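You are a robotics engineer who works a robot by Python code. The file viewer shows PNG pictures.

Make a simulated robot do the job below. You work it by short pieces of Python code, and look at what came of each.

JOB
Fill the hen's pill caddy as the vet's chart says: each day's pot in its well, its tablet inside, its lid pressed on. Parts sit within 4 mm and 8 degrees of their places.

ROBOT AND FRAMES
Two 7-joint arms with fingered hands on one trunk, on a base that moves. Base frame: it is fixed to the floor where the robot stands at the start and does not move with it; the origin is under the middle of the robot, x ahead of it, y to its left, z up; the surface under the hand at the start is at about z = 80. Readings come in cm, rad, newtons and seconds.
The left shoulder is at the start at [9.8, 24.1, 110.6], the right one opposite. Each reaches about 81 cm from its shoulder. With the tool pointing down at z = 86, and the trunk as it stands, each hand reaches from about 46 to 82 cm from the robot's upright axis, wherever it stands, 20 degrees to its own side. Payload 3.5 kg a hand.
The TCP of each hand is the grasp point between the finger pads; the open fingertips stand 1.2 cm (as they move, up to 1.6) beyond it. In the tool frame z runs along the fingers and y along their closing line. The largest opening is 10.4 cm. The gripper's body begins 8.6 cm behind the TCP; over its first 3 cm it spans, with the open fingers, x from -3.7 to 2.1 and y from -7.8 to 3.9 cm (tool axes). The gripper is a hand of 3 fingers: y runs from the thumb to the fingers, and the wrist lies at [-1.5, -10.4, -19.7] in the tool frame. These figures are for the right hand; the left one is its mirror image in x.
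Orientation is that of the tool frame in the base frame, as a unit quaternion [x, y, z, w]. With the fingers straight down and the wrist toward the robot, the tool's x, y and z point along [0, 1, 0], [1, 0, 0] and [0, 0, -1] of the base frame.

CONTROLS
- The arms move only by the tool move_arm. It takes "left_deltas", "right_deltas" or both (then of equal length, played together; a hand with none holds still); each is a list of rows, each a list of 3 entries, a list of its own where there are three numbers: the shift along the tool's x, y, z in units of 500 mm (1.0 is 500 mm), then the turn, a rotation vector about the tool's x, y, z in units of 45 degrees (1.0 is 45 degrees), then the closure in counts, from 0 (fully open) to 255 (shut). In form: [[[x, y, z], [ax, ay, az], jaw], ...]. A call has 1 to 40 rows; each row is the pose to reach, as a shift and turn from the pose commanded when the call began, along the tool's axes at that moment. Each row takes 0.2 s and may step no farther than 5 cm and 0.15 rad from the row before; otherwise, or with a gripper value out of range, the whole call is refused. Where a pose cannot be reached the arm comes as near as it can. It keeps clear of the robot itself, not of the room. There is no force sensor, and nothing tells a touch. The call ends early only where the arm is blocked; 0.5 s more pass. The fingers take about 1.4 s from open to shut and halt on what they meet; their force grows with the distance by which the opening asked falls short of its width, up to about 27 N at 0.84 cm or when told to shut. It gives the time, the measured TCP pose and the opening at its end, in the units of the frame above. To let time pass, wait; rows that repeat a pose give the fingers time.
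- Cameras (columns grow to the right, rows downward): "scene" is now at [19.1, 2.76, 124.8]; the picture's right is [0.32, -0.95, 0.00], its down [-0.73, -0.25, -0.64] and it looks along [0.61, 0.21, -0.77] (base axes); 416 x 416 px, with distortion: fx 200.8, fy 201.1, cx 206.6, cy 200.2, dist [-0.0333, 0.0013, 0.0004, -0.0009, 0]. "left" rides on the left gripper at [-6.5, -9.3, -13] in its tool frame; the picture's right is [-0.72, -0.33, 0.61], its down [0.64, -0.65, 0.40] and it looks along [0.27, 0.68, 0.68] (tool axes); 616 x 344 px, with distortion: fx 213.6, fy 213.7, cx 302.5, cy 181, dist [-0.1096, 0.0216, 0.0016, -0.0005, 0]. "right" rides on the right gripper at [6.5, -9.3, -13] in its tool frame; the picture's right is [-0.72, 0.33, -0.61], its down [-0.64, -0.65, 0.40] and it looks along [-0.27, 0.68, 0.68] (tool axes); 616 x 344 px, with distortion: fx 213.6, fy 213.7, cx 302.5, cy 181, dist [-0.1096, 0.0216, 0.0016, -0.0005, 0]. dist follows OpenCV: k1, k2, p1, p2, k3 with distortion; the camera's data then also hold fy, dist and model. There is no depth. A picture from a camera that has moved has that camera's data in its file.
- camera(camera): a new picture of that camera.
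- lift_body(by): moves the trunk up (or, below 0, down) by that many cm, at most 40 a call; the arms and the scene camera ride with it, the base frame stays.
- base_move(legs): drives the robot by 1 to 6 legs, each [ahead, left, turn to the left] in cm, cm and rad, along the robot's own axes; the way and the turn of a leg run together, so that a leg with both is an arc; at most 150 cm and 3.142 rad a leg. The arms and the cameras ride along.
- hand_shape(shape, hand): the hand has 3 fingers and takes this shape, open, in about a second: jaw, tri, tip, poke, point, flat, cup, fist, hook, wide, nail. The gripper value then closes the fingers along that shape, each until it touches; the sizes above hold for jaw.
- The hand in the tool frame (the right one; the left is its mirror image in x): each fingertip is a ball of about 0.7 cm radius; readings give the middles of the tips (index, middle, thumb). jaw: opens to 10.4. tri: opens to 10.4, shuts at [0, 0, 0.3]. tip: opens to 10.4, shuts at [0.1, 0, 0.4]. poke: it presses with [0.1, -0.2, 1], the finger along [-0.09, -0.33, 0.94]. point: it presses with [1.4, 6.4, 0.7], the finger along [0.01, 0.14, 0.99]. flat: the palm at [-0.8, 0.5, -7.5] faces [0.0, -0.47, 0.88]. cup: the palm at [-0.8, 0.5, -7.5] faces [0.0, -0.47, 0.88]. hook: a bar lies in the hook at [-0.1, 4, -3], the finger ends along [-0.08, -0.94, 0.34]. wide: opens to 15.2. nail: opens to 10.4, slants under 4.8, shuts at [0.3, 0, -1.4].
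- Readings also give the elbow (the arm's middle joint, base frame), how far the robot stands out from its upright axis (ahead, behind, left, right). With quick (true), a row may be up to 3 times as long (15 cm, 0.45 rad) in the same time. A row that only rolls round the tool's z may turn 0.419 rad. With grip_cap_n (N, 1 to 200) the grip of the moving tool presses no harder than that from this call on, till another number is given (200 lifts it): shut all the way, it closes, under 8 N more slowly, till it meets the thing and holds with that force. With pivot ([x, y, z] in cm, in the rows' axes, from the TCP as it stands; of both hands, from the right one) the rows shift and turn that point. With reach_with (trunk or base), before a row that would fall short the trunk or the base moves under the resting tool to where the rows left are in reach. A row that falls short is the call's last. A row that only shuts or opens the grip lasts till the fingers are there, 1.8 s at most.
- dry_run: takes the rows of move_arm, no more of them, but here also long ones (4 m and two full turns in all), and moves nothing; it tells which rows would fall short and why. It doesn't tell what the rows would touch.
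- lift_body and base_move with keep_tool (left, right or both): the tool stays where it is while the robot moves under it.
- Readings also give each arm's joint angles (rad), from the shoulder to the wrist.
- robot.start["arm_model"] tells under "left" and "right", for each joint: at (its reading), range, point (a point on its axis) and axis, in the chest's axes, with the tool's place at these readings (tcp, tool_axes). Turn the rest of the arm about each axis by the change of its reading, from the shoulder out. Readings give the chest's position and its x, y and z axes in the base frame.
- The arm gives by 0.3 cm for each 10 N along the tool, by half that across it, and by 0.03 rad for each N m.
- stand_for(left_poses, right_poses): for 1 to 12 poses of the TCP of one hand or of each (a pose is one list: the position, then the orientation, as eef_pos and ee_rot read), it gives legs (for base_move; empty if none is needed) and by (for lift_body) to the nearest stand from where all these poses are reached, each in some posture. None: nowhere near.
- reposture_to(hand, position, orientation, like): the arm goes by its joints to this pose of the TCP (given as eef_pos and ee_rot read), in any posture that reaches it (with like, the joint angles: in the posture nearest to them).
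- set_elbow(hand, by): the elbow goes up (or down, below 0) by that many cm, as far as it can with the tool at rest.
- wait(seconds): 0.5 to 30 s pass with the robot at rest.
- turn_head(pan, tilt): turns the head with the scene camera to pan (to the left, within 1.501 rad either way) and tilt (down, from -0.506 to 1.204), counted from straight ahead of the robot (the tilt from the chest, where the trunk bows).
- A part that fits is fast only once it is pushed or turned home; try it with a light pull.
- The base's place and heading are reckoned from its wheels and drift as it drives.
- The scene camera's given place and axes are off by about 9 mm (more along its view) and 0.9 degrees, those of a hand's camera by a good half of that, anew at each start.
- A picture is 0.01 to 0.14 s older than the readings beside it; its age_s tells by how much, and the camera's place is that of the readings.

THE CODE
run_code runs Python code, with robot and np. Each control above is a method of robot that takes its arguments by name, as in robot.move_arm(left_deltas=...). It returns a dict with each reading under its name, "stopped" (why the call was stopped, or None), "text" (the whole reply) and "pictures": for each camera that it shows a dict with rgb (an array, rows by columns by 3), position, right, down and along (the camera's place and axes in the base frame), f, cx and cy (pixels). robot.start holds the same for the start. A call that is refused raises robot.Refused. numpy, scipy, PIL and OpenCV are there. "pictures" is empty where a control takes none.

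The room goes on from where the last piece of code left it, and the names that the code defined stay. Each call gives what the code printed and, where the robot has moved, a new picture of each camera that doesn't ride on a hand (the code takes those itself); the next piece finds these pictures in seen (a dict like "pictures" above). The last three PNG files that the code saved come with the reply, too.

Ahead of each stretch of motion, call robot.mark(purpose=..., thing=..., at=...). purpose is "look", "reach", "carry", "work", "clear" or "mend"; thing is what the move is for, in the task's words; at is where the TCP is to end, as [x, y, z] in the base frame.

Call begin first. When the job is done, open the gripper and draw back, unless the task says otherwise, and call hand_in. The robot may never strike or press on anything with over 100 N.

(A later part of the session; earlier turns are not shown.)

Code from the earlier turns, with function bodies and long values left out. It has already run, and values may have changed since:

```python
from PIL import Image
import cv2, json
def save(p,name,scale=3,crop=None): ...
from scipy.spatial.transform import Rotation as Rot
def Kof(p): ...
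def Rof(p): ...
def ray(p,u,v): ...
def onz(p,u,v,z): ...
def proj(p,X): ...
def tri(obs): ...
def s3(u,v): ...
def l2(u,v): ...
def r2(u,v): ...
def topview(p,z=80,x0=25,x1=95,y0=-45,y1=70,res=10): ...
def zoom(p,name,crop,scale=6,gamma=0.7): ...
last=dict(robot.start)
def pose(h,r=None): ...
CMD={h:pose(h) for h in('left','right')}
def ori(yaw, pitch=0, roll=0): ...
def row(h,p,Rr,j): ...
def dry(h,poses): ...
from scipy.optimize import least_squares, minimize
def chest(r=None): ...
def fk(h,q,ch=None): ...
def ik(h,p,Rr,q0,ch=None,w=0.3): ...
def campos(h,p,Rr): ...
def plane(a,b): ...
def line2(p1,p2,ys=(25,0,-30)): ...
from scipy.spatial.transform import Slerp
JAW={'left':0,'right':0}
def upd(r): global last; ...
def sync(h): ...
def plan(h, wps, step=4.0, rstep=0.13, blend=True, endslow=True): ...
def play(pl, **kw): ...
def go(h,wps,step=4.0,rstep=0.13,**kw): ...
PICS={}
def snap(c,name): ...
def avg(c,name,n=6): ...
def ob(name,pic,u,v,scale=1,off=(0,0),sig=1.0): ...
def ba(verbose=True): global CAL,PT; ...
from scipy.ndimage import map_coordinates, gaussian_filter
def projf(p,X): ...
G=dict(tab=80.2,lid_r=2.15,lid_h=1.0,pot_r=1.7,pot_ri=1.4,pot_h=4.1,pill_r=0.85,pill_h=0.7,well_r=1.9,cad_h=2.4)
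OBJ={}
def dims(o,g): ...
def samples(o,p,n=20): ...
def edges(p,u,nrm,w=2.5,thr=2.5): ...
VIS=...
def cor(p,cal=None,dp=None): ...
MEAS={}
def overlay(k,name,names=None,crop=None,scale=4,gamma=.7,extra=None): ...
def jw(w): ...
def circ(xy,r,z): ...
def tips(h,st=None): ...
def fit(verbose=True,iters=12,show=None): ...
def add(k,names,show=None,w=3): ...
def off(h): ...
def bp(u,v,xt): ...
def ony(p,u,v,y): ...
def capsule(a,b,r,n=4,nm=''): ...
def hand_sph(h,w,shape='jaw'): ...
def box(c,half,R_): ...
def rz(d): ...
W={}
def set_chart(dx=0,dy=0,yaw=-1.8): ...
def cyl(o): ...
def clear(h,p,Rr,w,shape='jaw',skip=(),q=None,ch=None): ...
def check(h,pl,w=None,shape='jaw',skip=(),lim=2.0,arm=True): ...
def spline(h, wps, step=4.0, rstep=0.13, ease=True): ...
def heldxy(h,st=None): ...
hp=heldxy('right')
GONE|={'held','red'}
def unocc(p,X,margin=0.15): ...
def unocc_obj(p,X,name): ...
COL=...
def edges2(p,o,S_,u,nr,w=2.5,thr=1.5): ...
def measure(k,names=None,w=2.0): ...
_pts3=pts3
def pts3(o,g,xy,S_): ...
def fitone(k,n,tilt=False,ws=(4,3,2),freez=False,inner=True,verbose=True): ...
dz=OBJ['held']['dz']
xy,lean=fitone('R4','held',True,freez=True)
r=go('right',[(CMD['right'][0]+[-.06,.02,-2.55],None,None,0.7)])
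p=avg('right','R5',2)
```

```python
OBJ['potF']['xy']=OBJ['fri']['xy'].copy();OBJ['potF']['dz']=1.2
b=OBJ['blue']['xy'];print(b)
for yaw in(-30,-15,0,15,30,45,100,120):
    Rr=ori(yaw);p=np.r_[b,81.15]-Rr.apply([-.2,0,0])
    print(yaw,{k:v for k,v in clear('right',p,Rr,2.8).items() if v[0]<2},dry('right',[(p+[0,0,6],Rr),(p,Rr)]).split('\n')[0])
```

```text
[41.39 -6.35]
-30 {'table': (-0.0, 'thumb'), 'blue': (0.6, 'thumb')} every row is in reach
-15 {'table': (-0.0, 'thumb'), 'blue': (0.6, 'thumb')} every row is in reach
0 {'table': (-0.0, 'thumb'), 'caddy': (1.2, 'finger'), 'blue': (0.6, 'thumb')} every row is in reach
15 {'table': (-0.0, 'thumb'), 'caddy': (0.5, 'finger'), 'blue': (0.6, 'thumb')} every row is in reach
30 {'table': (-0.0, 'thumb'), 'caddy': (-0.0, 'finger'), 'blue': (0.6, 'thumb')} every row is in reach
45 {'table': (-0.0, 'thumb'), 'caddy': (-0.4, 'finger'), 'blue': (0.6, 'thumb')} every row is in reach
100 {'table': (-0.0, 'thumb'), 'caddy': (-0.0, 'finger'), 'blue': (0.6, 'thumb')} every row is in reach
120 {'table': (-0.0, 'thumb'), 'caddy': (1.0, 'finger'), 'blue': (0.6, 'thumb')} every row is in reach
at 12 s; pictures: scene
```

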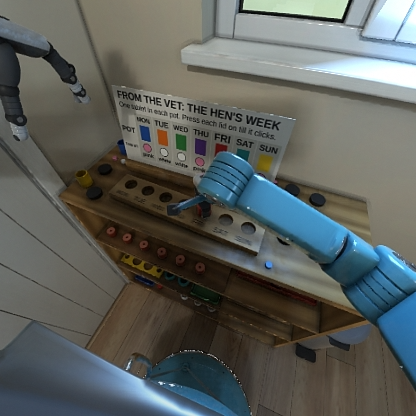

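```python
robot.mark(purpose='clear',thing='red pot',at=list(CMD['right'][0]+[0,0,4]))
r=go('right',[(None,None,jw(5))])
Rr=ori(-3);tg=np.r_[b,84.0]-Rr.apply([-.2,0,0])
robot.mark(purpose='reach',thing='blue tablet (Friday)',at=[b[0],b[1],81.2])
pl=spline('right',[(CMD['right'][0]+[0,0,4.5],),(tg+[1,3,3.5],Rr,jw(3)),(tg,Rr)])
check('right',pl)
r=play({'right':pl});print(r['right_fingertips'],r['right_joint angles'],r['chest position'])
p=avg('right','R6',2);p['name']='R6'
add('R6',['blue','sat','sun','thu','lidA'])
overlay('R6','a.png',['blue','sun','sat','potF','lidA'],crop=(150,60,400,320),scale=4,extra=tips('right'))
```

```text
right t 12.9 at [49.04 12.49 83.95] err [-0.27 -0.02 -0.1 ] rot 0.3 w 4.85 stop None
right 9 rows; ikerr 0.0 q [ 1.31  0.43 -1.42  2.34  0.54 -1.96  1.67] {'potF': (0.5, 'thumb', 0), 'caddy': (1.8, 'thumb', 0)}
right t 15.3 at [41.24 -6.34 84.11] err [-0.17 -0.19  0.11] rot 0.2 w 3.15 stop None
[[0.57, 2.21, 0.42], [-1.01, 2.2, 0.41], [0.04, -2.25, 0.3]] [1.571, 0.442, -1.653, 2.351, 0.695, -1.822, 1.883] [7.88, 0.03, 110.96]
noise 1.522797272978959
scene [ 1.24 -0.16 -0.33] [-0.05  0.11 -0.88]
left [ 0.15  0.05 -0.68] [-0.25 -0.04  0.19]
right [-0.23 -0.76  0.52] [-0.19  0.04  0.11]
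{'tab': 80.05, 'lid_r': 2.19, 'lid_h': 1.12, 'pot_r': 1.75, 'pot_ri': 1.42, 'pot_h': 4.18, 'pill_r': 0.73, 'pill_h': 1.0, 'well_r': 1.85, 'cad_h': 2.43}
R2 dp [-0.03 -0.04  0.12] [0.06 0.07 0.07] med 0.12
R3 dp [-0.01  0.02 -0.02] [ 0.09  0.06 -0.04] med 0.15
R4 dp [ 0.1  -0.01  0.02] [0.09 0.12 0.04] med 0.12
R5 dp [-0.02 -0.08 -0.03] [ 0.08 -0.06  0.06] med 0.11
R6 dp [0.02 0.04 0.01] [-0.02 -0.13 -0.1 ] med 0.12
{'blue': [41.41, -6.32], 'sat': [48.81, 6.25], 'sun': [48.31, 0.27], 'thu': [49.82, 18.22], 'lidA': [50.4, -9.38]}
at 15 s; pictures: scene, a.png
```

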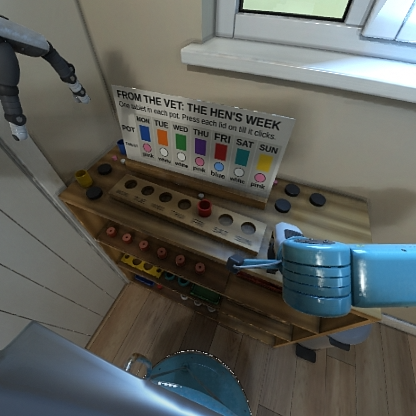

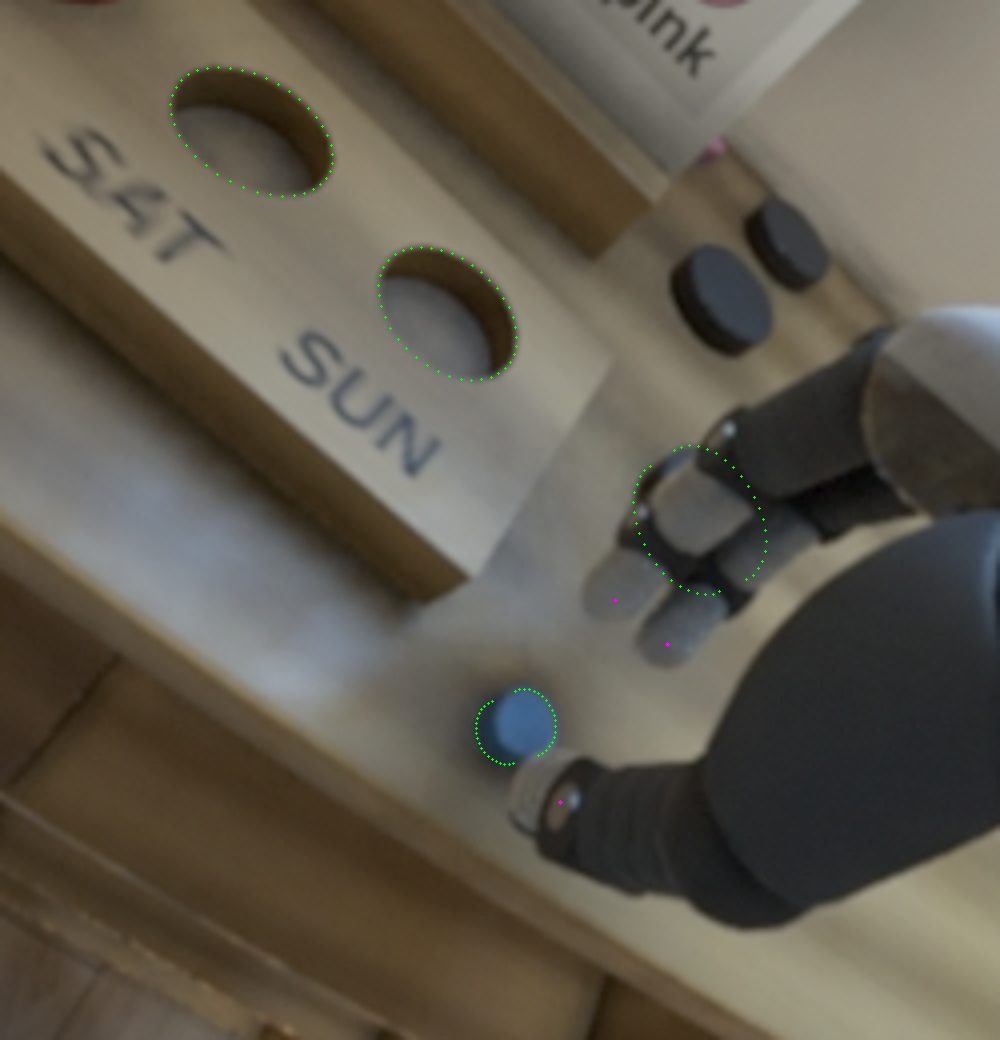

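```python
def truepose(k,h):
    p=PICS[k];a=cor(p);b_=cor(p,None,{});P_,Q_=pose(h,p['state'])
    Ma=np.array([a['right'],a['down'],a['along']]).T;Mb=np.array([b_['right'],b_['down'],b_['along']]).T;D=Ma@Mb.T
    return a['position']+D@(P_-b_['position']),Rot.from_matrix(D)*Q_
def toff(k,h): return truepose(k,h)[0]-CMD[h][0]
o_=toff('R6','right');print(o_)
tg=np.r_[OBJ['blue']['xy'],81.2]-Rr.apply([-.15,0,0])-o_
r=go('right',[(tg,None,None,1.0)])
r=go('right',[(None,None,255)],grip_cap_n=5);print(r['right_fingertips'])
p=avg('right','R7',2);p['name']='R7'
overlay('R7','a.png',['blue'],crop=(240,180,360,290),scale=8,extra=tips('right'))
```

```text
[-0.19 -0.21  0.08]
right t 16.2 at [41.58 -6.04 81.21] err [-0.03 -0.09  0.09] rot 0.3 w 3.16 stop None
right t 17.7 at [41.6  -6.05 81.24] err [-0.01 -0.1   0.12] rot 0.2 w 0.83 stop None
[[0.61, 0.97, 0.39], [-1.13, 1.02, 0.38], [0.03, -1.52, 0.24]]
noise 2.786125635507903
at 18 s; pictures: scene, a.png
```

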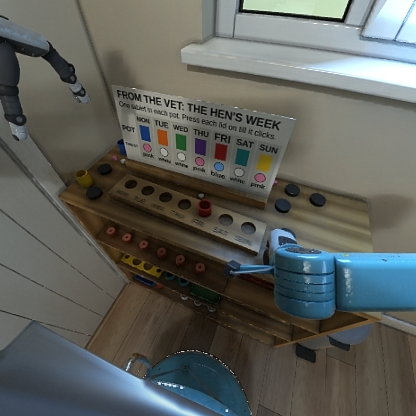

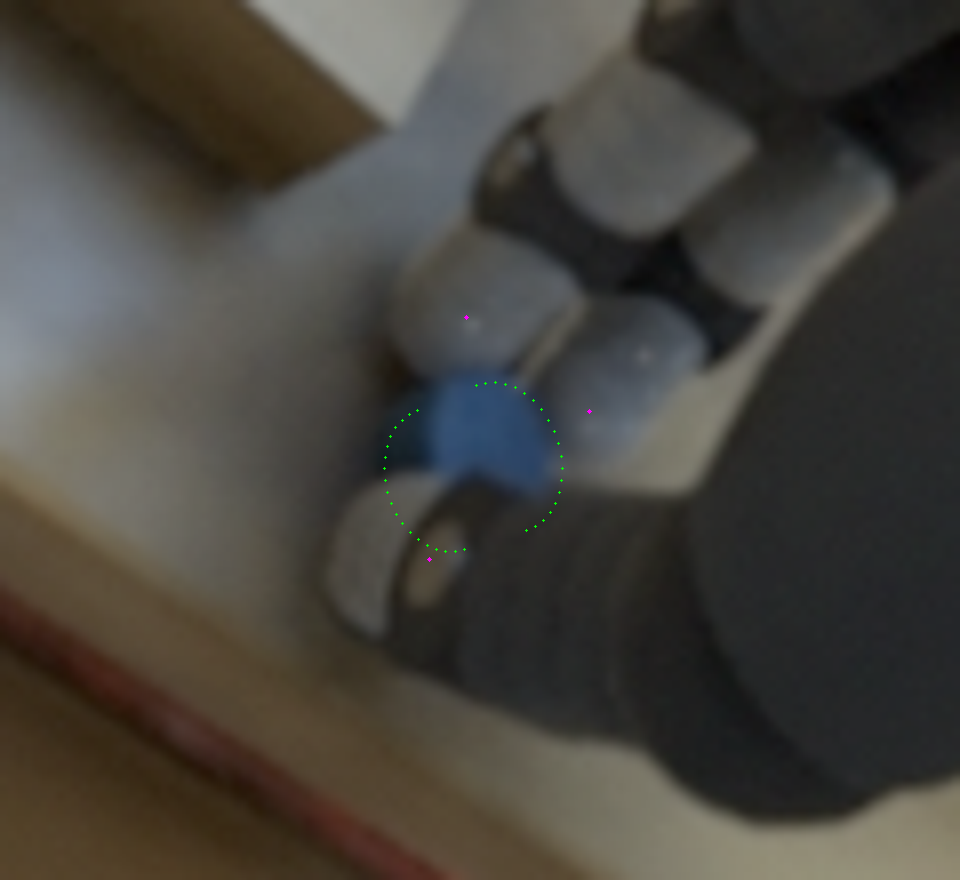

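```python
def circum(h):
    T=np.array(last[h+'_fingertips'])[:,:2];A=2*(T[1:]-T[0]);c=np.linalg.solve(A,(T[1:]**2).sum(1)-(T[0]**2).sum());return np.r_[c,0],np.linalg.norm(T[0]-c)
HELD,rr=circum('right');print(HELD,rr)
c=OBJ['fri']['xy'];Rr=ori(25);tg=np.r_[c,86.9]-Rr.apply(HELD)+[.2,0,0]
robot.mark(purpose='carry',thing='blue tablet into the red pot',at=list(tg))
p0=CMD['right'][0];GONE.add('blue')
pl=spline('right',[(p0+[0,0,1.6],None,None,1.5),(p0+[0,0,5],),(tg+[-1,-4,2.2],Rr),(tg+[0,0,1.2],Rr),(tg,Rr,None,1.5)])
check('right',pl,1)
r=play({'right':pl});print(r['right_fingertips'],r['right_joint angles'],r['chest position'])
p=avg('right','R8',2);p['name']='R8'
add('R8',['thu','wed','tue','sat','sun','potF'])
P_,Q_=truepose('R8','right');print('tablet',P_+Q_.apply(HELD),OBJ['potF']['xy'])
overlay('R8','a.png',['potF'],crop=(240,180,360,290),scale=8,extra=tips('right'))
```

```text
[-0.29 -0.13  0.  ] 1.4246055131431223
right 8 rows; ikerr 0.0 q [ 1.66  0.   -1.56  1.64  0.83 -1.37  1.26] {'potF': (0.4, 'thumb', 7), 'caddy': (1.5, 'finger', 0), 'table': (1.8, 'thumb', 0)}
right t 19.7 at [49.29 12.32 87.04] err [-0.21 -0.24  0.14] rot 0.3 w 0.58 stop None
[[0.61, 0.97, 0.39], [-1.15, 0.93, 0.34], [0.14, -1.3, 0.28]] [1.656, 0.009, -1.562, 1.655, 0.829, -1.37, 1.267] [7.66, 0.01, 111.13]
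noise 1.425098157656297
scene [ 1.24 -0.16 -0.29] [-0.05  0.12 -0.87]
left [ 0.17  0.04 -0.66] [-0.24 -0.03  0.2 ]
right [-0.24 -0.76  0.52] [-0.2   0.03  0.14]
{'tab': 80.06, 'lid_r': 2.19, 'lid_h': 1.12, 'pot_r': 1.75, 'pot_ri': 1.42, 'pot_h': 4.17, 'pill_r': 0.73, 'pill_h': 0.99, 'well_r': 1.85, 'cad_h': 2.43}
R3 dp [-0.01  0.02 -0.02] [ 0.09  0.06 -0.04] med 0.15
R4 dp [0.12 0.01 0.03] [0.08 0.15 0.02] med 0.12
R5 dp [-0.01 -0.07 -0.02] [ 0.07 -0.03  0.04] med 0.11
R6 dp [0.02 0.04 0.02] [-0.02 -0.1  -0.12] med 0.12
R8 dp [-0.05 -0.03 -0.02] [ 0.04 -0.12  0.13] med 0.12
{'thu': [49.82, 18.2], 'wed': [50.33, 24.18], 'tue': [50.83, 30.16], 'sat': [48.81, 6.24], 'sun': [48.31, 0.27], 'potF': [49.23, 12.25]}
tablet [49.24 12.08 87.01] [49.23 12.25]
at 20 s; pictures: scene, a.png
```

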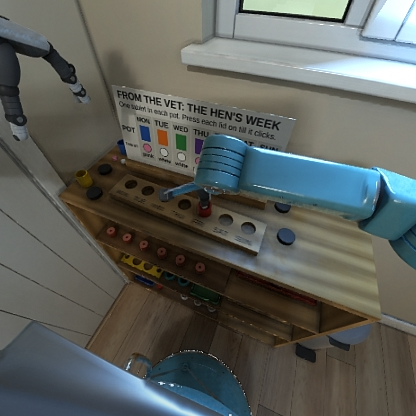

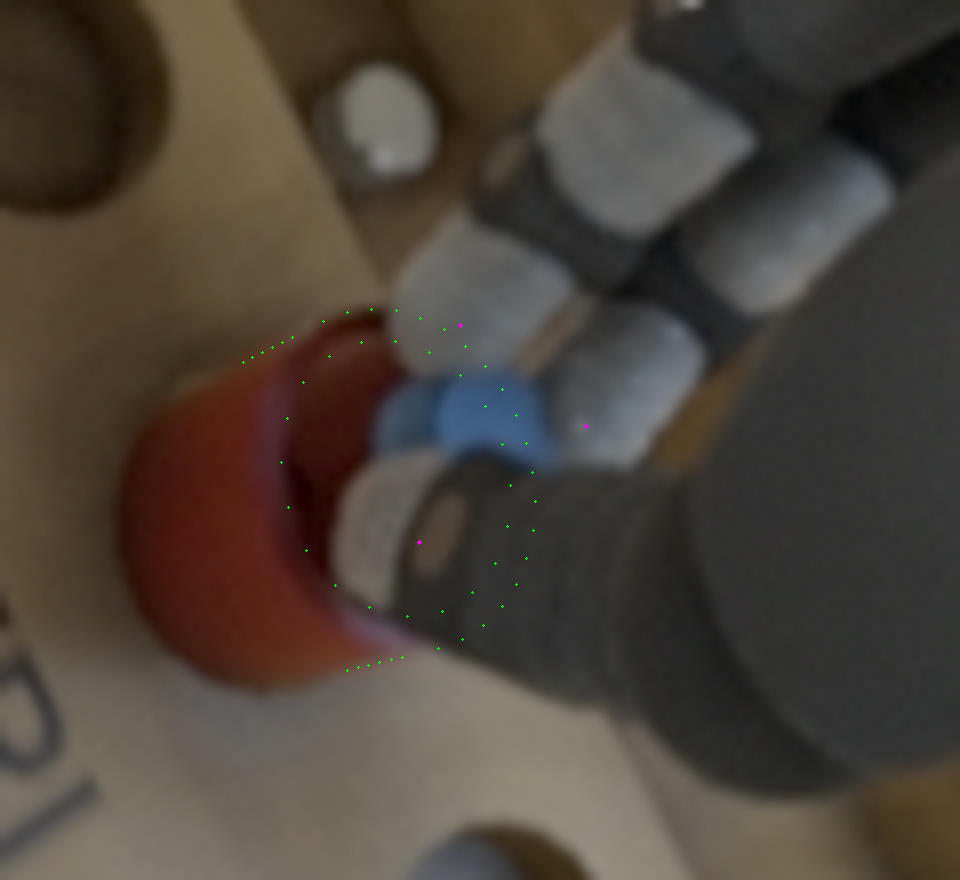

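```python
r=go('right',[(CMD['right'][0]+[0,.15,-.3],)])
robot.mark(purpose='clear',thing='blue tablet',at=list(CMD['right'][0]))
r=go('right',[(None,None,jw(2.6))])
b=OBJ['lidB']['xy']
for yaw in(-15,0,15,30,45):
    Rr=ori(yaw);p=np.r_[b,81.2]-Rr.apply([-.2,0,0])
    print(yaw,{k:v for k,v in clear('right',p,Rr,5.6).items() if v[0]<2})
robot.mark(purpose='reach',thing='lid for the red pot',at=[b[0],b[1],81.2])
pl=spline('right',[(CMD['right'][0]+[0,0,2],),([53,3,91],ori(-10),jw(5.6))])
check('right',pl)
r=play({'right':pl})
p=avg('right','R9',3);p['name']='R9'
add('R9',['thu','wed','sat','sun','potF','whiteM'])
overlay('R9','a.png',[],crop=(40,180,240,344),scale=6,gamma=.5,extra=circ(OBJ['potF']['xy'],.73,82.55))
```

```text
right t 20.2 at [49.19 12.5  86.58] err [-0.31 -0.21 -0.02] rot 0.3 w 0.58 stop None
right t 21.6 at [49.16 12.5  86.59] err [-0.34 -0.21 -0.01] rot 0.3 w 2.31 stop None
-15 {'table': (0.0, 'thumb'), 'lidB': (0.6, 'thumb'), 'lidC': (1.0, 'finger')}
0 {'table': (0.0, 'thumb'), 'lidB': (0.6, 'thumb'), 'lidC': (0.8, 'finger')}
15 {'table': (0.0, 'thumb'), 'foot': (1.5, 'finger'), 'lidB': (0.6, 'thumb'), 'lidC': (1.1, 'finger')}
30 {'table': (0.0, 'thumb'), 'foot': (0.7, 'finger'), 'board': (1.7, 'palm'), 'lidB': (0.6, 'thumb'), 'lidC': (1.8, 'finger')}
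45 {'table': (0.0, 'thumb'), 'foot': (0.1, 'finger'), 'board': (1.1, 'finger'), 'lidB': (0.6, 'thumb')}
right 7 rows; ikerr 0.0 q [ 1.71  0.11 -1.49  1.69  0.86 -1.75  1.67] {'potF': (1.2, 'thumb', 0)}
right t 23.5 at [52.82  2.84 91.  ] err [-0.18 -0.16 -0.  ] rot 0.2 w 5.41 stop None
noise 1.4965215588929237
scene [ 1.21 -0.14 -0.32] [-0.04  0.15 -0.87]
left [ 0.2   0.06 -0.69] [-0.23 -0.05  0.19]
right [-0.24 -0.75  0.48] [-0.22  0.04  0.15]
{'tab': 80.08, 'lid_r': 2.19, 'lid_h': 1.11, 'pot_r': 1.78, 'pot_ri': 1.44, 'pot_h': 4.15, 'pill_r': 0.73, 'pill_h': 0.99, 'well_r': 1.85, 'cad_h': 2.43}
R4 dp [0.11 0.01 0.04] [ 0.1   0.15 -0.  ] med 0.12
R5 dp [-0.01 -0.06 -0.01] [ 0.1  -0.03  0.03] med 0.08
R6 dp [0.02 0.04 0.02] [-0.02 -0.07 -0.12] med 0.1
R8 dp [-0.04 -0.01 -0.  ] [ 0.06 -0.14  0.11] med 0.07
R9 dp [-0.04 -0.01  0.01] [-0.11 -0.03  0.04] med 0.13
{'thu': [49.78, 18.18], 'wed': [50.29, 24.15], 'sat': [48.78, 6.24], 'sun': [48.28, 0.27], 'potF': [49.31, 12.21], 'whiteM': [55.61, 15.6]}
at 23 s; pictures: scene, a.png
```

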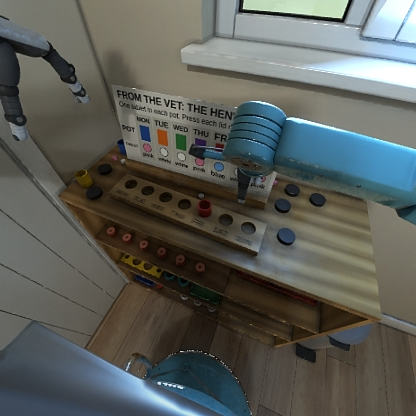

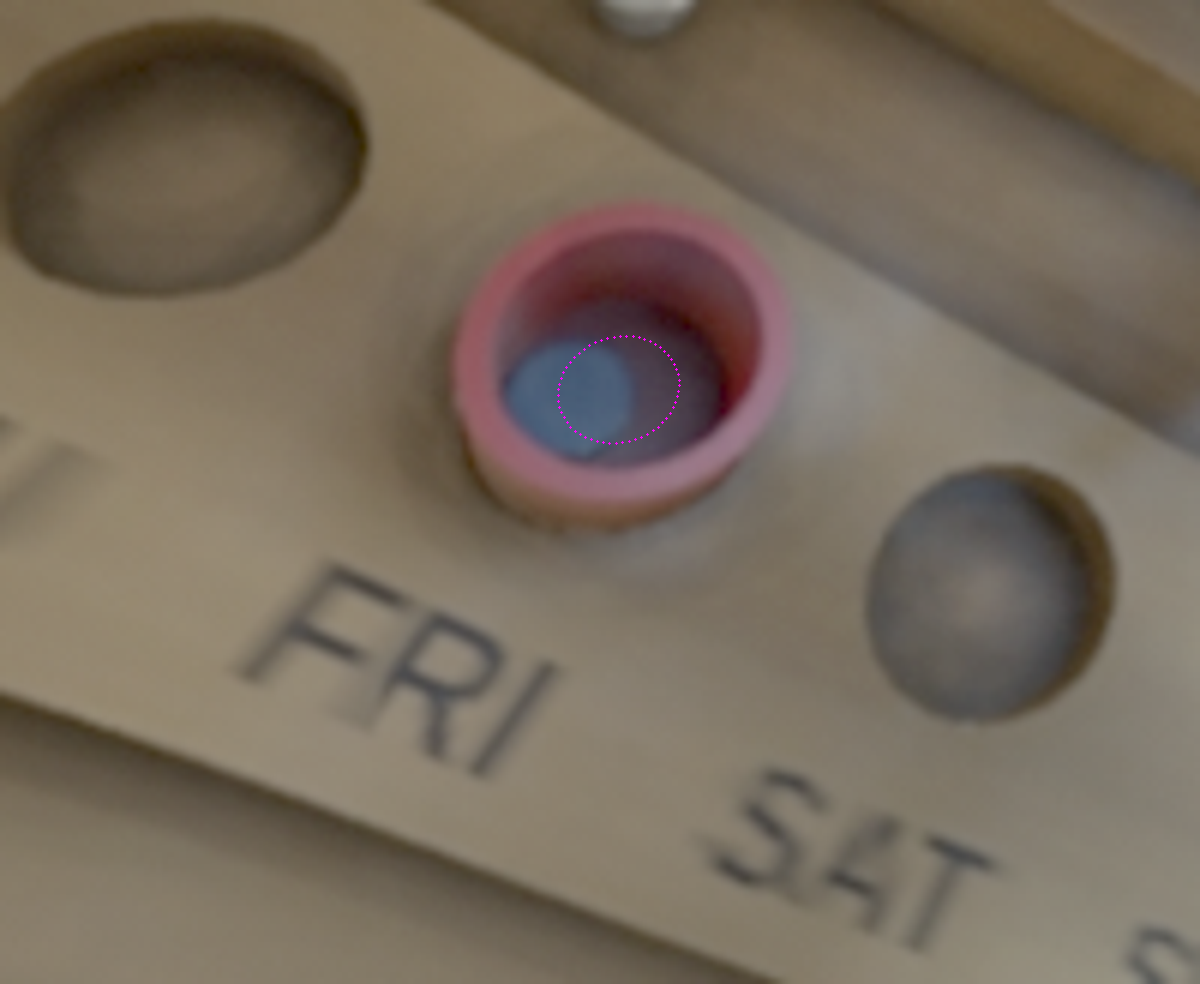

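```python
Rr=ori(5);tg=np.r_[b,84]-Rr.apply([-.25,0,0])+[.2,.1,0]
pl=spline('right',[([55,-6,88.5],Rr),(tg,Rr)])
check('right',pl)
r=play({'right':pl});print(r['right_fingertips'])
p=avg('right','R10',2);p['name']='R10'
add('R10',['sat','sun','lidB','lidA','lidC','pink2'])
overlay('R10','a.png',crop=(100,100,400,320),scale=4,extra=tips('right'))
print(toff('R10','right'))
```

```text
right 6 rows; ikerr 0.0 q [ 1.62  0.45 -1.57  1.66  0.8  -1.26  1.24] {'board': (-0.0, 'finger', 2), 'lidB': (1.9, 'thumb', 5)}
right t 25.1 at [60.41 -7.3  83.85] err [-0.07 -0.17 -0.15] rot 0.3 w 5.4 stop None
[[0.56, 3.46, 0.42], [-1.12, 3.55, 0.34], [0.05, -3.61, 0.37]]
noise 0.4828813991241317
scene [ 1.21 -0.13 -0.31] [-0.04  0.14 -0.88]
left [ 0.2   0.06 -0.68] [-0.23 -0.04  0.18]
right [-0.24 -0.75  0.49] [-0.21  0.04  0.14]
{'tab': 80.08, 'lid_r': 2.19, 'lid_h': 1.11, 'pot_r': 1.78, 'pot_ri': 1.44, 'pot_h': 4.14, 'pill_r': 0.73, 'pill_h': 0.99, 'well_r': 1.85, 'cad_h': 2.43}
R5 dp [-0.01 -0.06 -0.01] [ 0.09 -0.03  0.03] med 0.07
R6 dp [0.02 0.04 0.02] [-0.03 -0.07 -0.12] med 0.09
R8 dp [-0.04 -0.01 -0.  ] [ 0.06 -0.14  0.11] med 0.07
R9 dp [-0.04 -0.01  0.01] [-0.11 -0.03  0.05] med 0.13
R10 dp [ 0.02 -0.01 -0.02] [ 0.06  0.01 -0.04] med 0.13
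{'sat': [48.78, 6.24], 'sun': [48.29, 0.27], 'lidB': [60.27, -7.49], 'lidA': [50.36, -9.39], 'lidC': [67.49, -9.61], 'pink2': [69.02, -4.11]}
[-0.06 -0.17 -0.11]
at 25 s; pictures: scene, a.png
```

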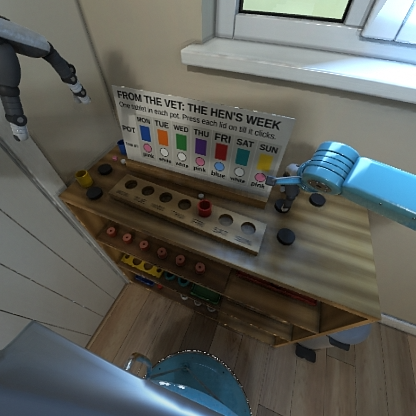

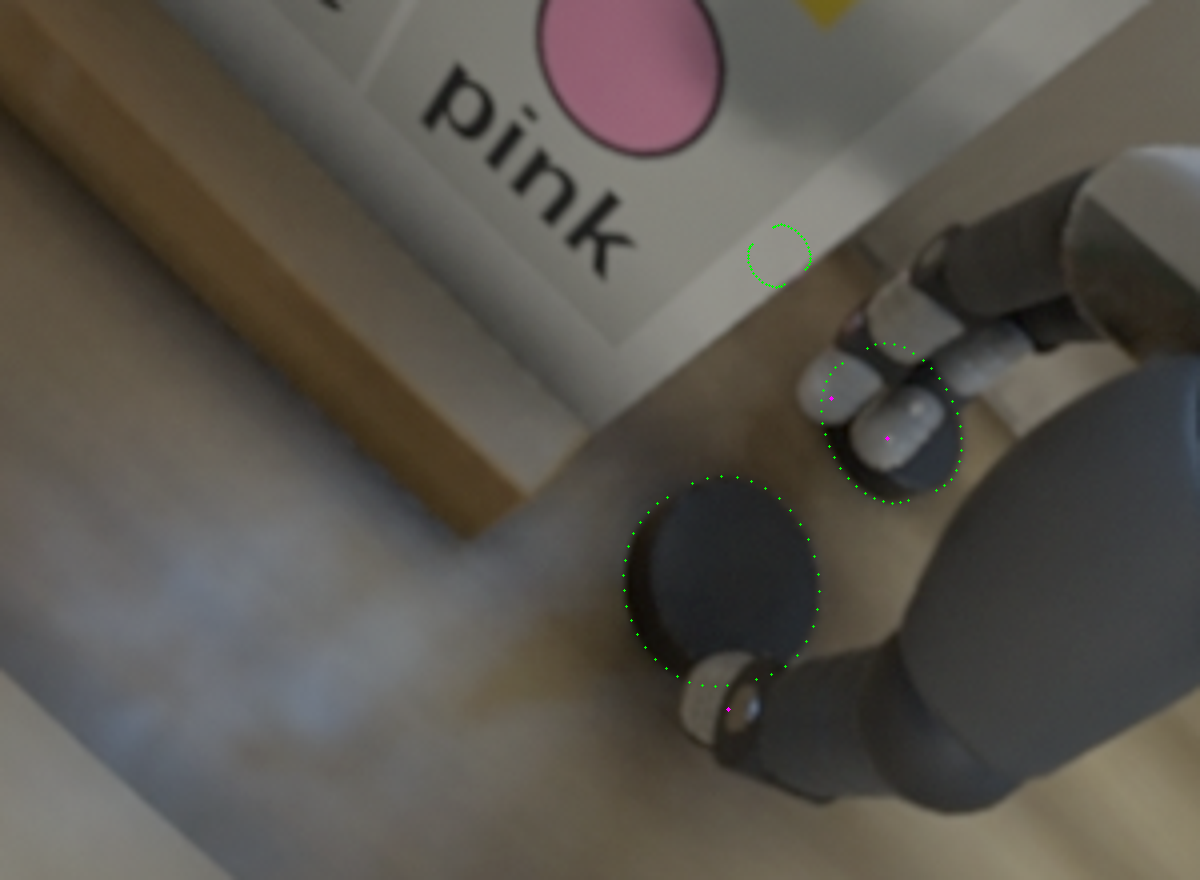

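```python
p=avg('scene','S3',4);p['name']='S3'
print(p['position'],PICS['S0']['position'],p['along'],PICS['S0']['along'])
def chart_edges(dx=0,dy=0):
    c=[PT[n] for n in('chartBL','chartBR','chartTR','chartTL')];t=np.linspace(0,1,25)[:,None]
    return np.concatenate([c[i]+(c[(i+1)%4]-c[i])*t for i in range(4)])+[dx,dy,0]
a=PICS['S0']['rgb'];b2=p['rgb']
g0=cv2.cvtColor(a,cv2.COLOR_RGB2GRAY).astype('f4');g1=cv2.cvtColor(b2,cv2.COLOR_RGB2GRAY).astype('f4')
for nm,(x0,y0,x1,y1) in dict(chartL=(115,88,165,160),chartM=(170,100,230,175),chartR=(235,112,285,170),caddy=(115,175,190,215),sill=(175,35,230,75),tabL=(65,160,110,205),shelf=(100,220,210,280)).items():
    M=np.array([[1,0,x0],[0,1,y0]],'f4');cc,M=cv2.findTransformECC(g0[y0:y1,x0:x1],g1,M,cv2.MOTION_TRANSLATION);print(nm,M[:,2]-[x0,y0],round(cc,3))
Image.fromarray(np.dstack([g0,g1,g1]).astype('uint8')).crop((60,60,340,280)).resize((1400,1100),Image.BICUBIC).save('a.png')
```

```text
noise 0.5993515317665901
[ 19.1    2.76 124.83] [ 19.1    2.76 124.8 ] [ 0.61  0.21 -0.77] [ 0.61  0.21 -0.77]
chartL [ 0.16 -0.  ] 0.995
chartM [ 0.33 -0.15] 0.989
chartR [ 0.21 -0.39] 0.953
caddy [0.02 0.02] 0.995
sill [-0.12  0.15] 0.999
tabL [ 0.14 -0.01] 0.997
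shelf [0.06 0.05] 0.997
at 25 s; pictures: a.png
```

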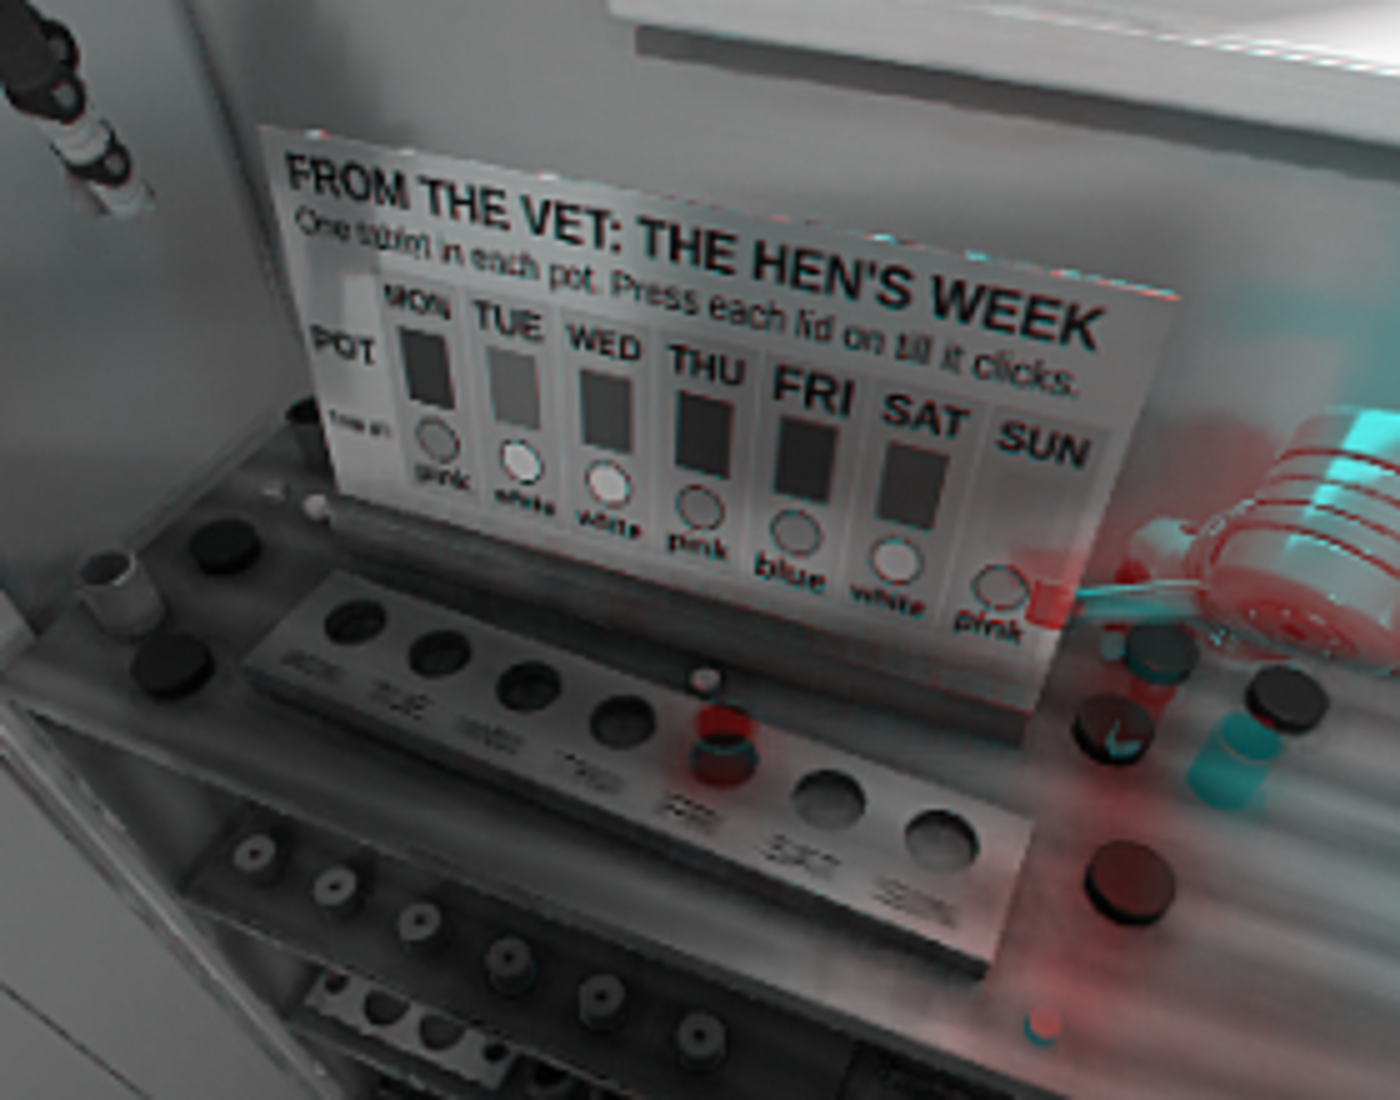

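```python
def check(h,pl,w=None,shape='jaw',skip=(),lim=2.0,arm=True,sub=2):
    q=np.array(last[h+'_joint angles']);best={};emax=0;prev=[CMD[h][0],CMD[h][1],JAW[h]]
    for i,cur in enumerate(pl):
        if arm: q,e=ik(h,cur[0],cur[1],q);emax=max(emax,e)
        for t in np.linspace(0,1,sub+1)[1:]:
            p=prev[0]+(cur[0]-prev[0])*t;Rr=Slerp([0,1],Rot.concatenate([prev[1],cur[1]]))(t);j=prev[2]+(cur[2]-prev[2])*t
            for k,v in clear(h,p,Rr,w if w is not None else 10.4*(1-j/255),shape,skip,q if arm and t==1 else None).items():
                if k not in best or v[0]<best[k][0]: best[k]=(*v,i)
        prev=cur
    print(h,len(pl),'rows; ikerr',round(emax,2),'q',q,{k:v for k,v in sorted(best.items(),key=lambda x:x[1][0]) if v[0]<lim})
    return best
def safe(h,pl,w=None,skip=(),minc=1.0,soft=(),**kw):
    best=check(h,pl,w,skip=skip)
    bad={k:v for k,v in best.items() if v[0]<(minc if k in W and k not in soft and k not in('table','caddy') else -0.05)}
    assert not bad,bad
    return play({h:pl},**kw)
o_=toff('R10','right');b=OBJ['lidB']['xy']
tg=np.r_[b,81.15]-Rr.apply([-.25,-.05,0])-o_
r=go('right',[(tg,None,None,1.0)])
r=go('right',[(None,None,255)],grip_cap_n=15);print(r['right_fingertips'],circum('right'))
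p=avg('right','R11',2);p['name']='R11'
add('R11',['sat','sun','lidA'])
P_,Q_=truepose('R11','right');print(P_)
OBJ['held']=dict(kind='lid',xy=b.copy(),dz=0,signed=True,col='dark',on=False);GONE.add('lidB')
fitone('R11','held');print(Q_.inv().apply(np.r_[OBJ['held']['xy'],G['tab']]-P_))
overlay('R11','a.png',['held'],crop=(240,180,360,290),scale=8,extra=tips('right'))
```

```text
right t 26.1 at [60.38 -7.11 81.17] err [ 0.03 -0.04 -0.09] rot 0.3 w 5.4 stop None
right t 27.4 at [60.37 -7.11 81.19] err [ 0.02 -0.04 -0.07] rot 0.2 w 3.67 stop None
[[0.64, 2.36, 0.5], [-1.09, 2.63, 0.39], [-0.04, -2.73, 0.36]] (array([-0.62, -0.06,  0.  ]), np.float64(2.7316001955903992))
noise 4.475609238145576
scene [ 1.22 -0.13 -0.34] [-0.03  0.14 -0.88]
left [ 0.19  0.06 -0.7 ] [-0.23 -0.04  0.18]
right [-0.24 -0.74  0.47] [-0.2   0.04  0.14]
{'tab': 80.08, 'lid_r': 2.19, 'lid_h': 1.11, 'pot_r': 1.78, 'pot_ri': 1.44, 'pot_h': 4.15, 'pill_r': 0.73, 'pill_h': 0.99, 'well_r': 1.85, 'cad_h': 2.43}
R6 dp [0.03 0.04 0.03] [-0.03 -0.06 -0.12] med 0.1
R8 dp [-0.04 -0.01  0.  ] [ 0.06 -0.14  0.11] med 0.07
R9 dp [-0.03 -0.01  0.01] [-0.1  -0.02  0.05] med 0.13
R10 dp [ 0.03 -0.01 -0.01] [ 0.06  0.02 -0.04] med 0.13
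R11 dp [-0.04  0.01 -0.04] [-0.02 -0.05  0.01] med 0.11
{'sat': [48.78, 6.23], 'sun': [48.28, 0.25], 'lidA': [50.36, -9.4]}
[60.31 -7.07 81.18]
held xy [60.15 -7.57] lean [-0.  0.] dz 0.0 n 31 med 0.12
[-0.48 -0.2   1.1 ]
at 27 s; pictures: scene, a.png
```

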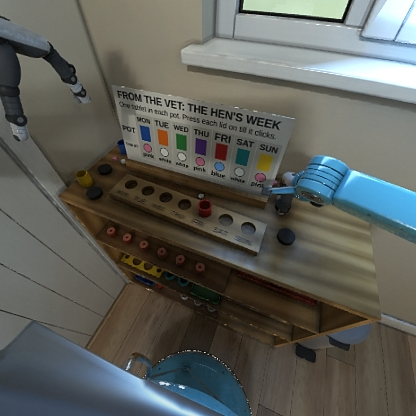

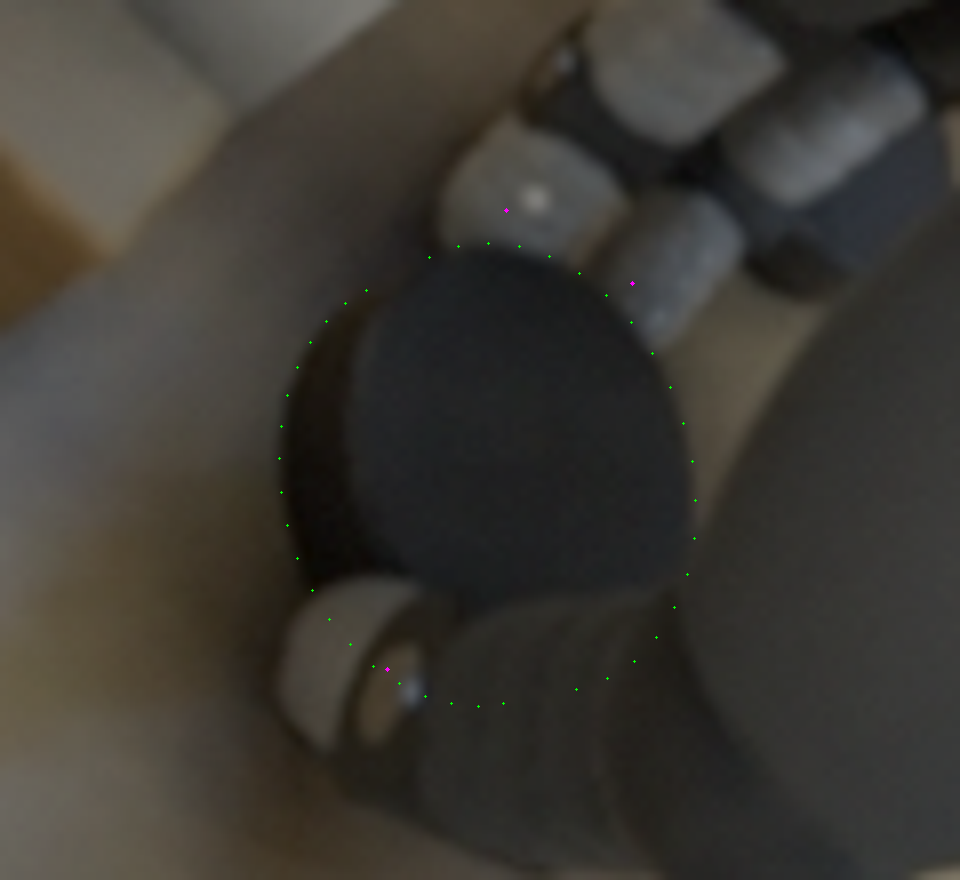

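```python
HELD=np.array([-.48,-.2,1.1]);c=OBJ['potF']['xy'];top=G['tab']+1.2+G['pot_h']
Rr=ori(20);tg=np.r_[c,top+.6]-Rr.apply(HELD)+[.25,.2,0]
robot.mark(purpose='carry',thing='lid onto the red pot',at=list(tg-[0,0,1.4]))
p0=CMD['right'][0]
pl=spline('right',[(p0+[0,0,2.5],None,None,2),([51,-8,87.5],),([48.8,4,89],Rr),(tg+[0,0,1],Rr),(tg,Rr,None,1.5)])
r=safe('right',pl,3.7);print(r['right_fingertips'])
p=avg('right','R12',2);p['name']='R12'
def held_at(k,h,kind,col='dark'):
    P_,Q_=truepose(k,h);x=P_+Q_.apply(HELD)
    OBJ['held']=dict(kind=kind,xy=x[:2].copy(),dz=x[2]-G['tab'],signed=True,col=col,on=True);return x
held_at('R12','right','lid')
add('R12',['thu','wed','tue','sat','sun','whiteM'])
print('by tool',held_at('R12','right','lid'));fitone('R12','held',True);fitone('R12','held');print('pot',OBJ['potF']['xy'])
overlay('R12','a.png',['held','potF','fri'],crop=(230,180,360,300),scale=8)
```

```text
right 10 rows; ikerr 0.0 q [ 1.65 -0.05 -1.55  1.6   0.81 -1.43  1.33] {'potF': (0.6, 'thumb', 9), 'table': (1.0, 'thumb', 0)}
right t 29.8 at [49.43 12.79 87.18] err [-0.16 -0.13  0.05] rot 0.4 w 3.51 stop None
[[0.57, 2.23, 0.41], [-1.14, 2.45, 0.46], [0.05, -2.57, 0.27]]
noise 1.6641513767240512
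scene [ 1.23 -0.13 -0.34] [-0.03  0.13 -0.88]
left [ 0.19  0.06 -0.71] [-0.23 -0.05  0.19]
right [-0.24 -0.74  0.47] [-0.2   0.03  0.14]
{'tab': 80.08, 'lid_r': 2.19, 'lid_h': 1.11, 'pot_r': 1.78, 'pot_ri': 1.44, 'pot_h': 4.15, 'pill_r': 0.74, 'pill_h': 0.98, 'well_r': 1.85, 'cad_h': 2.43}
R8 dp [-0.04 -0.02 -0.  ] [ 0.06 -0.14  0.11] med 0.07
R9 dp [-0.03 -0.01  0.01] [-0.11 -0.02  0.05] med 0.13
R10 dp [ 0.03 -0.01 -0.01] [ 0.06  0.02 -0.04] med 0.13
R11 dp [-0.04  0.01 -0.05] [-0.03 -0.06  0.02] med 0.11
R12 dp [-0.01  0.02  0.04] [ 0.03 -0.02  0.01] med 0.12
{'thu': [49.78, 18.18], 'wed': [50.28, 24.15], 'tue': [50.79, 30.14], 'sat': [48.78, 6.23], 'sun': [48.28, 0.25], 'whiteM': [55.6, 15.61]}
by tool [49.42 12.26 86.04]
held xy [49.41 12.19] lean [-0.13  0.01] dz 5.96 n 30 med 0.25
held xy [49.58 12.19] lean [-0.  0.] dz 5.96 n 26 med 0.16
pot [49.31 12.2 ]
at 30 s; pictures: scene, a.png
```

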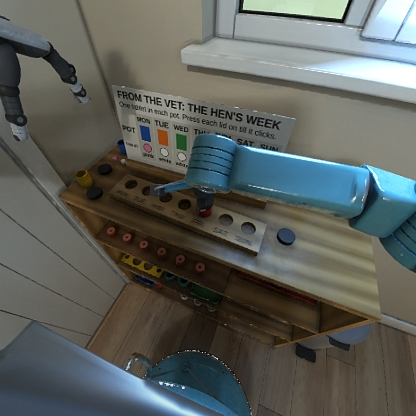

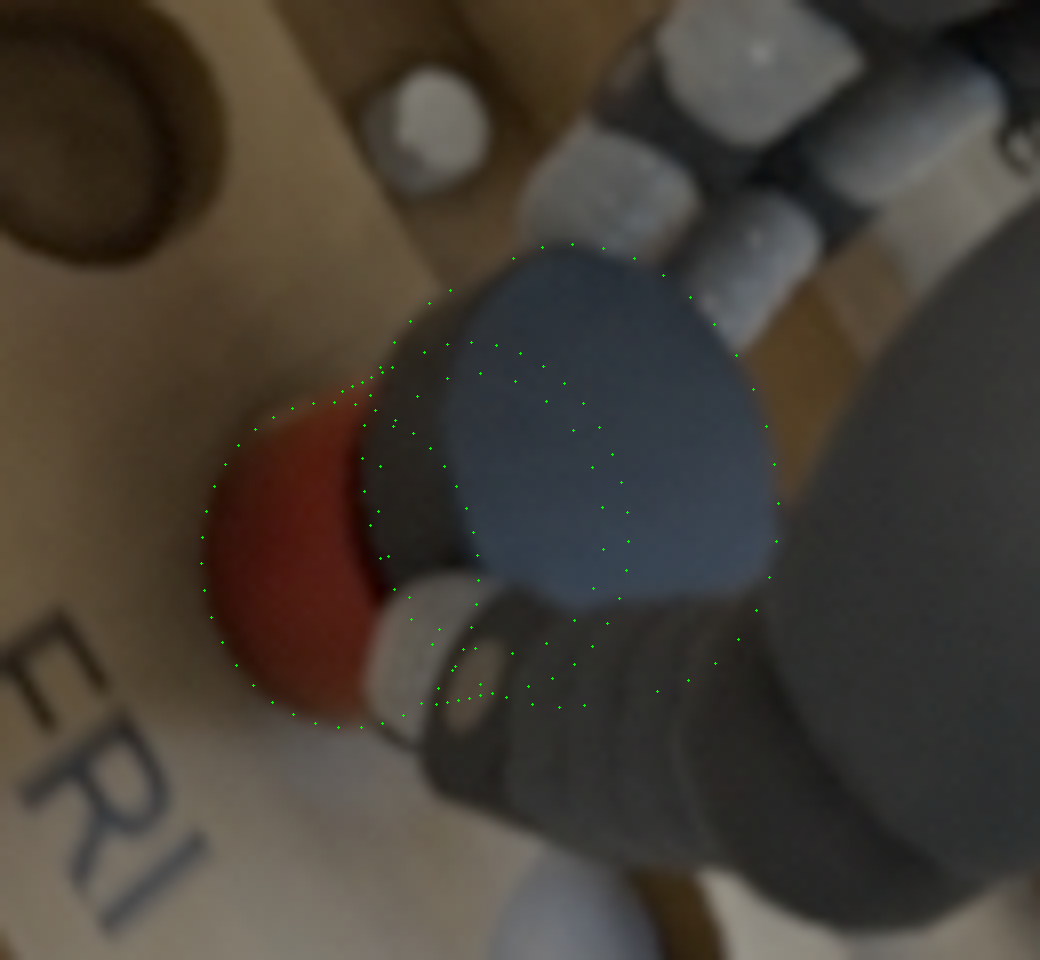

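```python
robot.mark(purpose='work',thing='press the lid onto the red pot',at=list(CMD['right'][0]-[0,0,1.6]))
p0=CMD['right'][0]
r=go('right',[(p0+[-.1,0,-.4],None,None,.5),(p0+[-.1,0,-1.45],None,None,.4)]);print(r['right_fingertips'])
p=avg('right','R13',2);p['name']='R13'
held_at('R13','right','lid')
add('R13',['thu','wed','tue','sat','sun','whiteM'])
print('by tool',held_at('R13','right','lid'));fitone('R13','held')
overlay('R13','a.png',['held','fri'],crop=(230,180,360,300),scale=8)
```

```text
right t 30.9 at [49.51 12.78 86.19] err [ 0.02 -0.14  0.51] rot 0.3 w 3.51 stop None
[[0.57, 2.23, 0.41], [-1.08, 2.49, 0.25], [0.05, -2.57, 0.27]]
noise 0.4487983552300413
scene [ 1.23 -0.13 -0.35] [-0.04  0.13 -0.87]
left [ 0.19  0.06 -0.72] [-0.23 -0.05  0.19]
right [-0.24 -0.74  0.47] [-0.19  0.02  0.14]
{'tab': 80.08, 'lid_r': 2.19, 'lid_h': 1.11, 'pot_r': 1.78, 'pot_ri': 1.44, 'pot_h': 4.15, 'pill_r': 0.74, 'pill_h': 0.98, 'well_r': 1.85, 'cad_h': 2.43}
R9 dp [-0.03 -0.01  0.01] [-0.13 -0.01  0.05] med 0.14
R10 dp [ 0.03 -0.01 -0.01] [ 0.06  0.02 -0.04] med 0.14
R11 dp [-0.04  0.01 -0.05] [-0.03 -0.06  0.01] med 0.11
R12 dp [-0.01  0.02  0.04] [ 0.02 -0.02  0.01] med 0.11
R13 dp [ 0.    0.01 -0.  ] [ 0.07 -0.03 -0.01] med 0.12
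{'thu': [49.78, 18.18], 'wed': [50.28, 24.16], 'tue': [50.78, 30.15], 'sat': [48.77, 6.23], 'sun': [48.27, 0.26], 'whiteM': [55.6, 15.6]}
by tool [49.49 12.27 85.09]
held xy [49.78 12.15] lean [0. 0.] dz 5.01 n 30 med 0.26
at 31 s; pictures: scene, a.png
```

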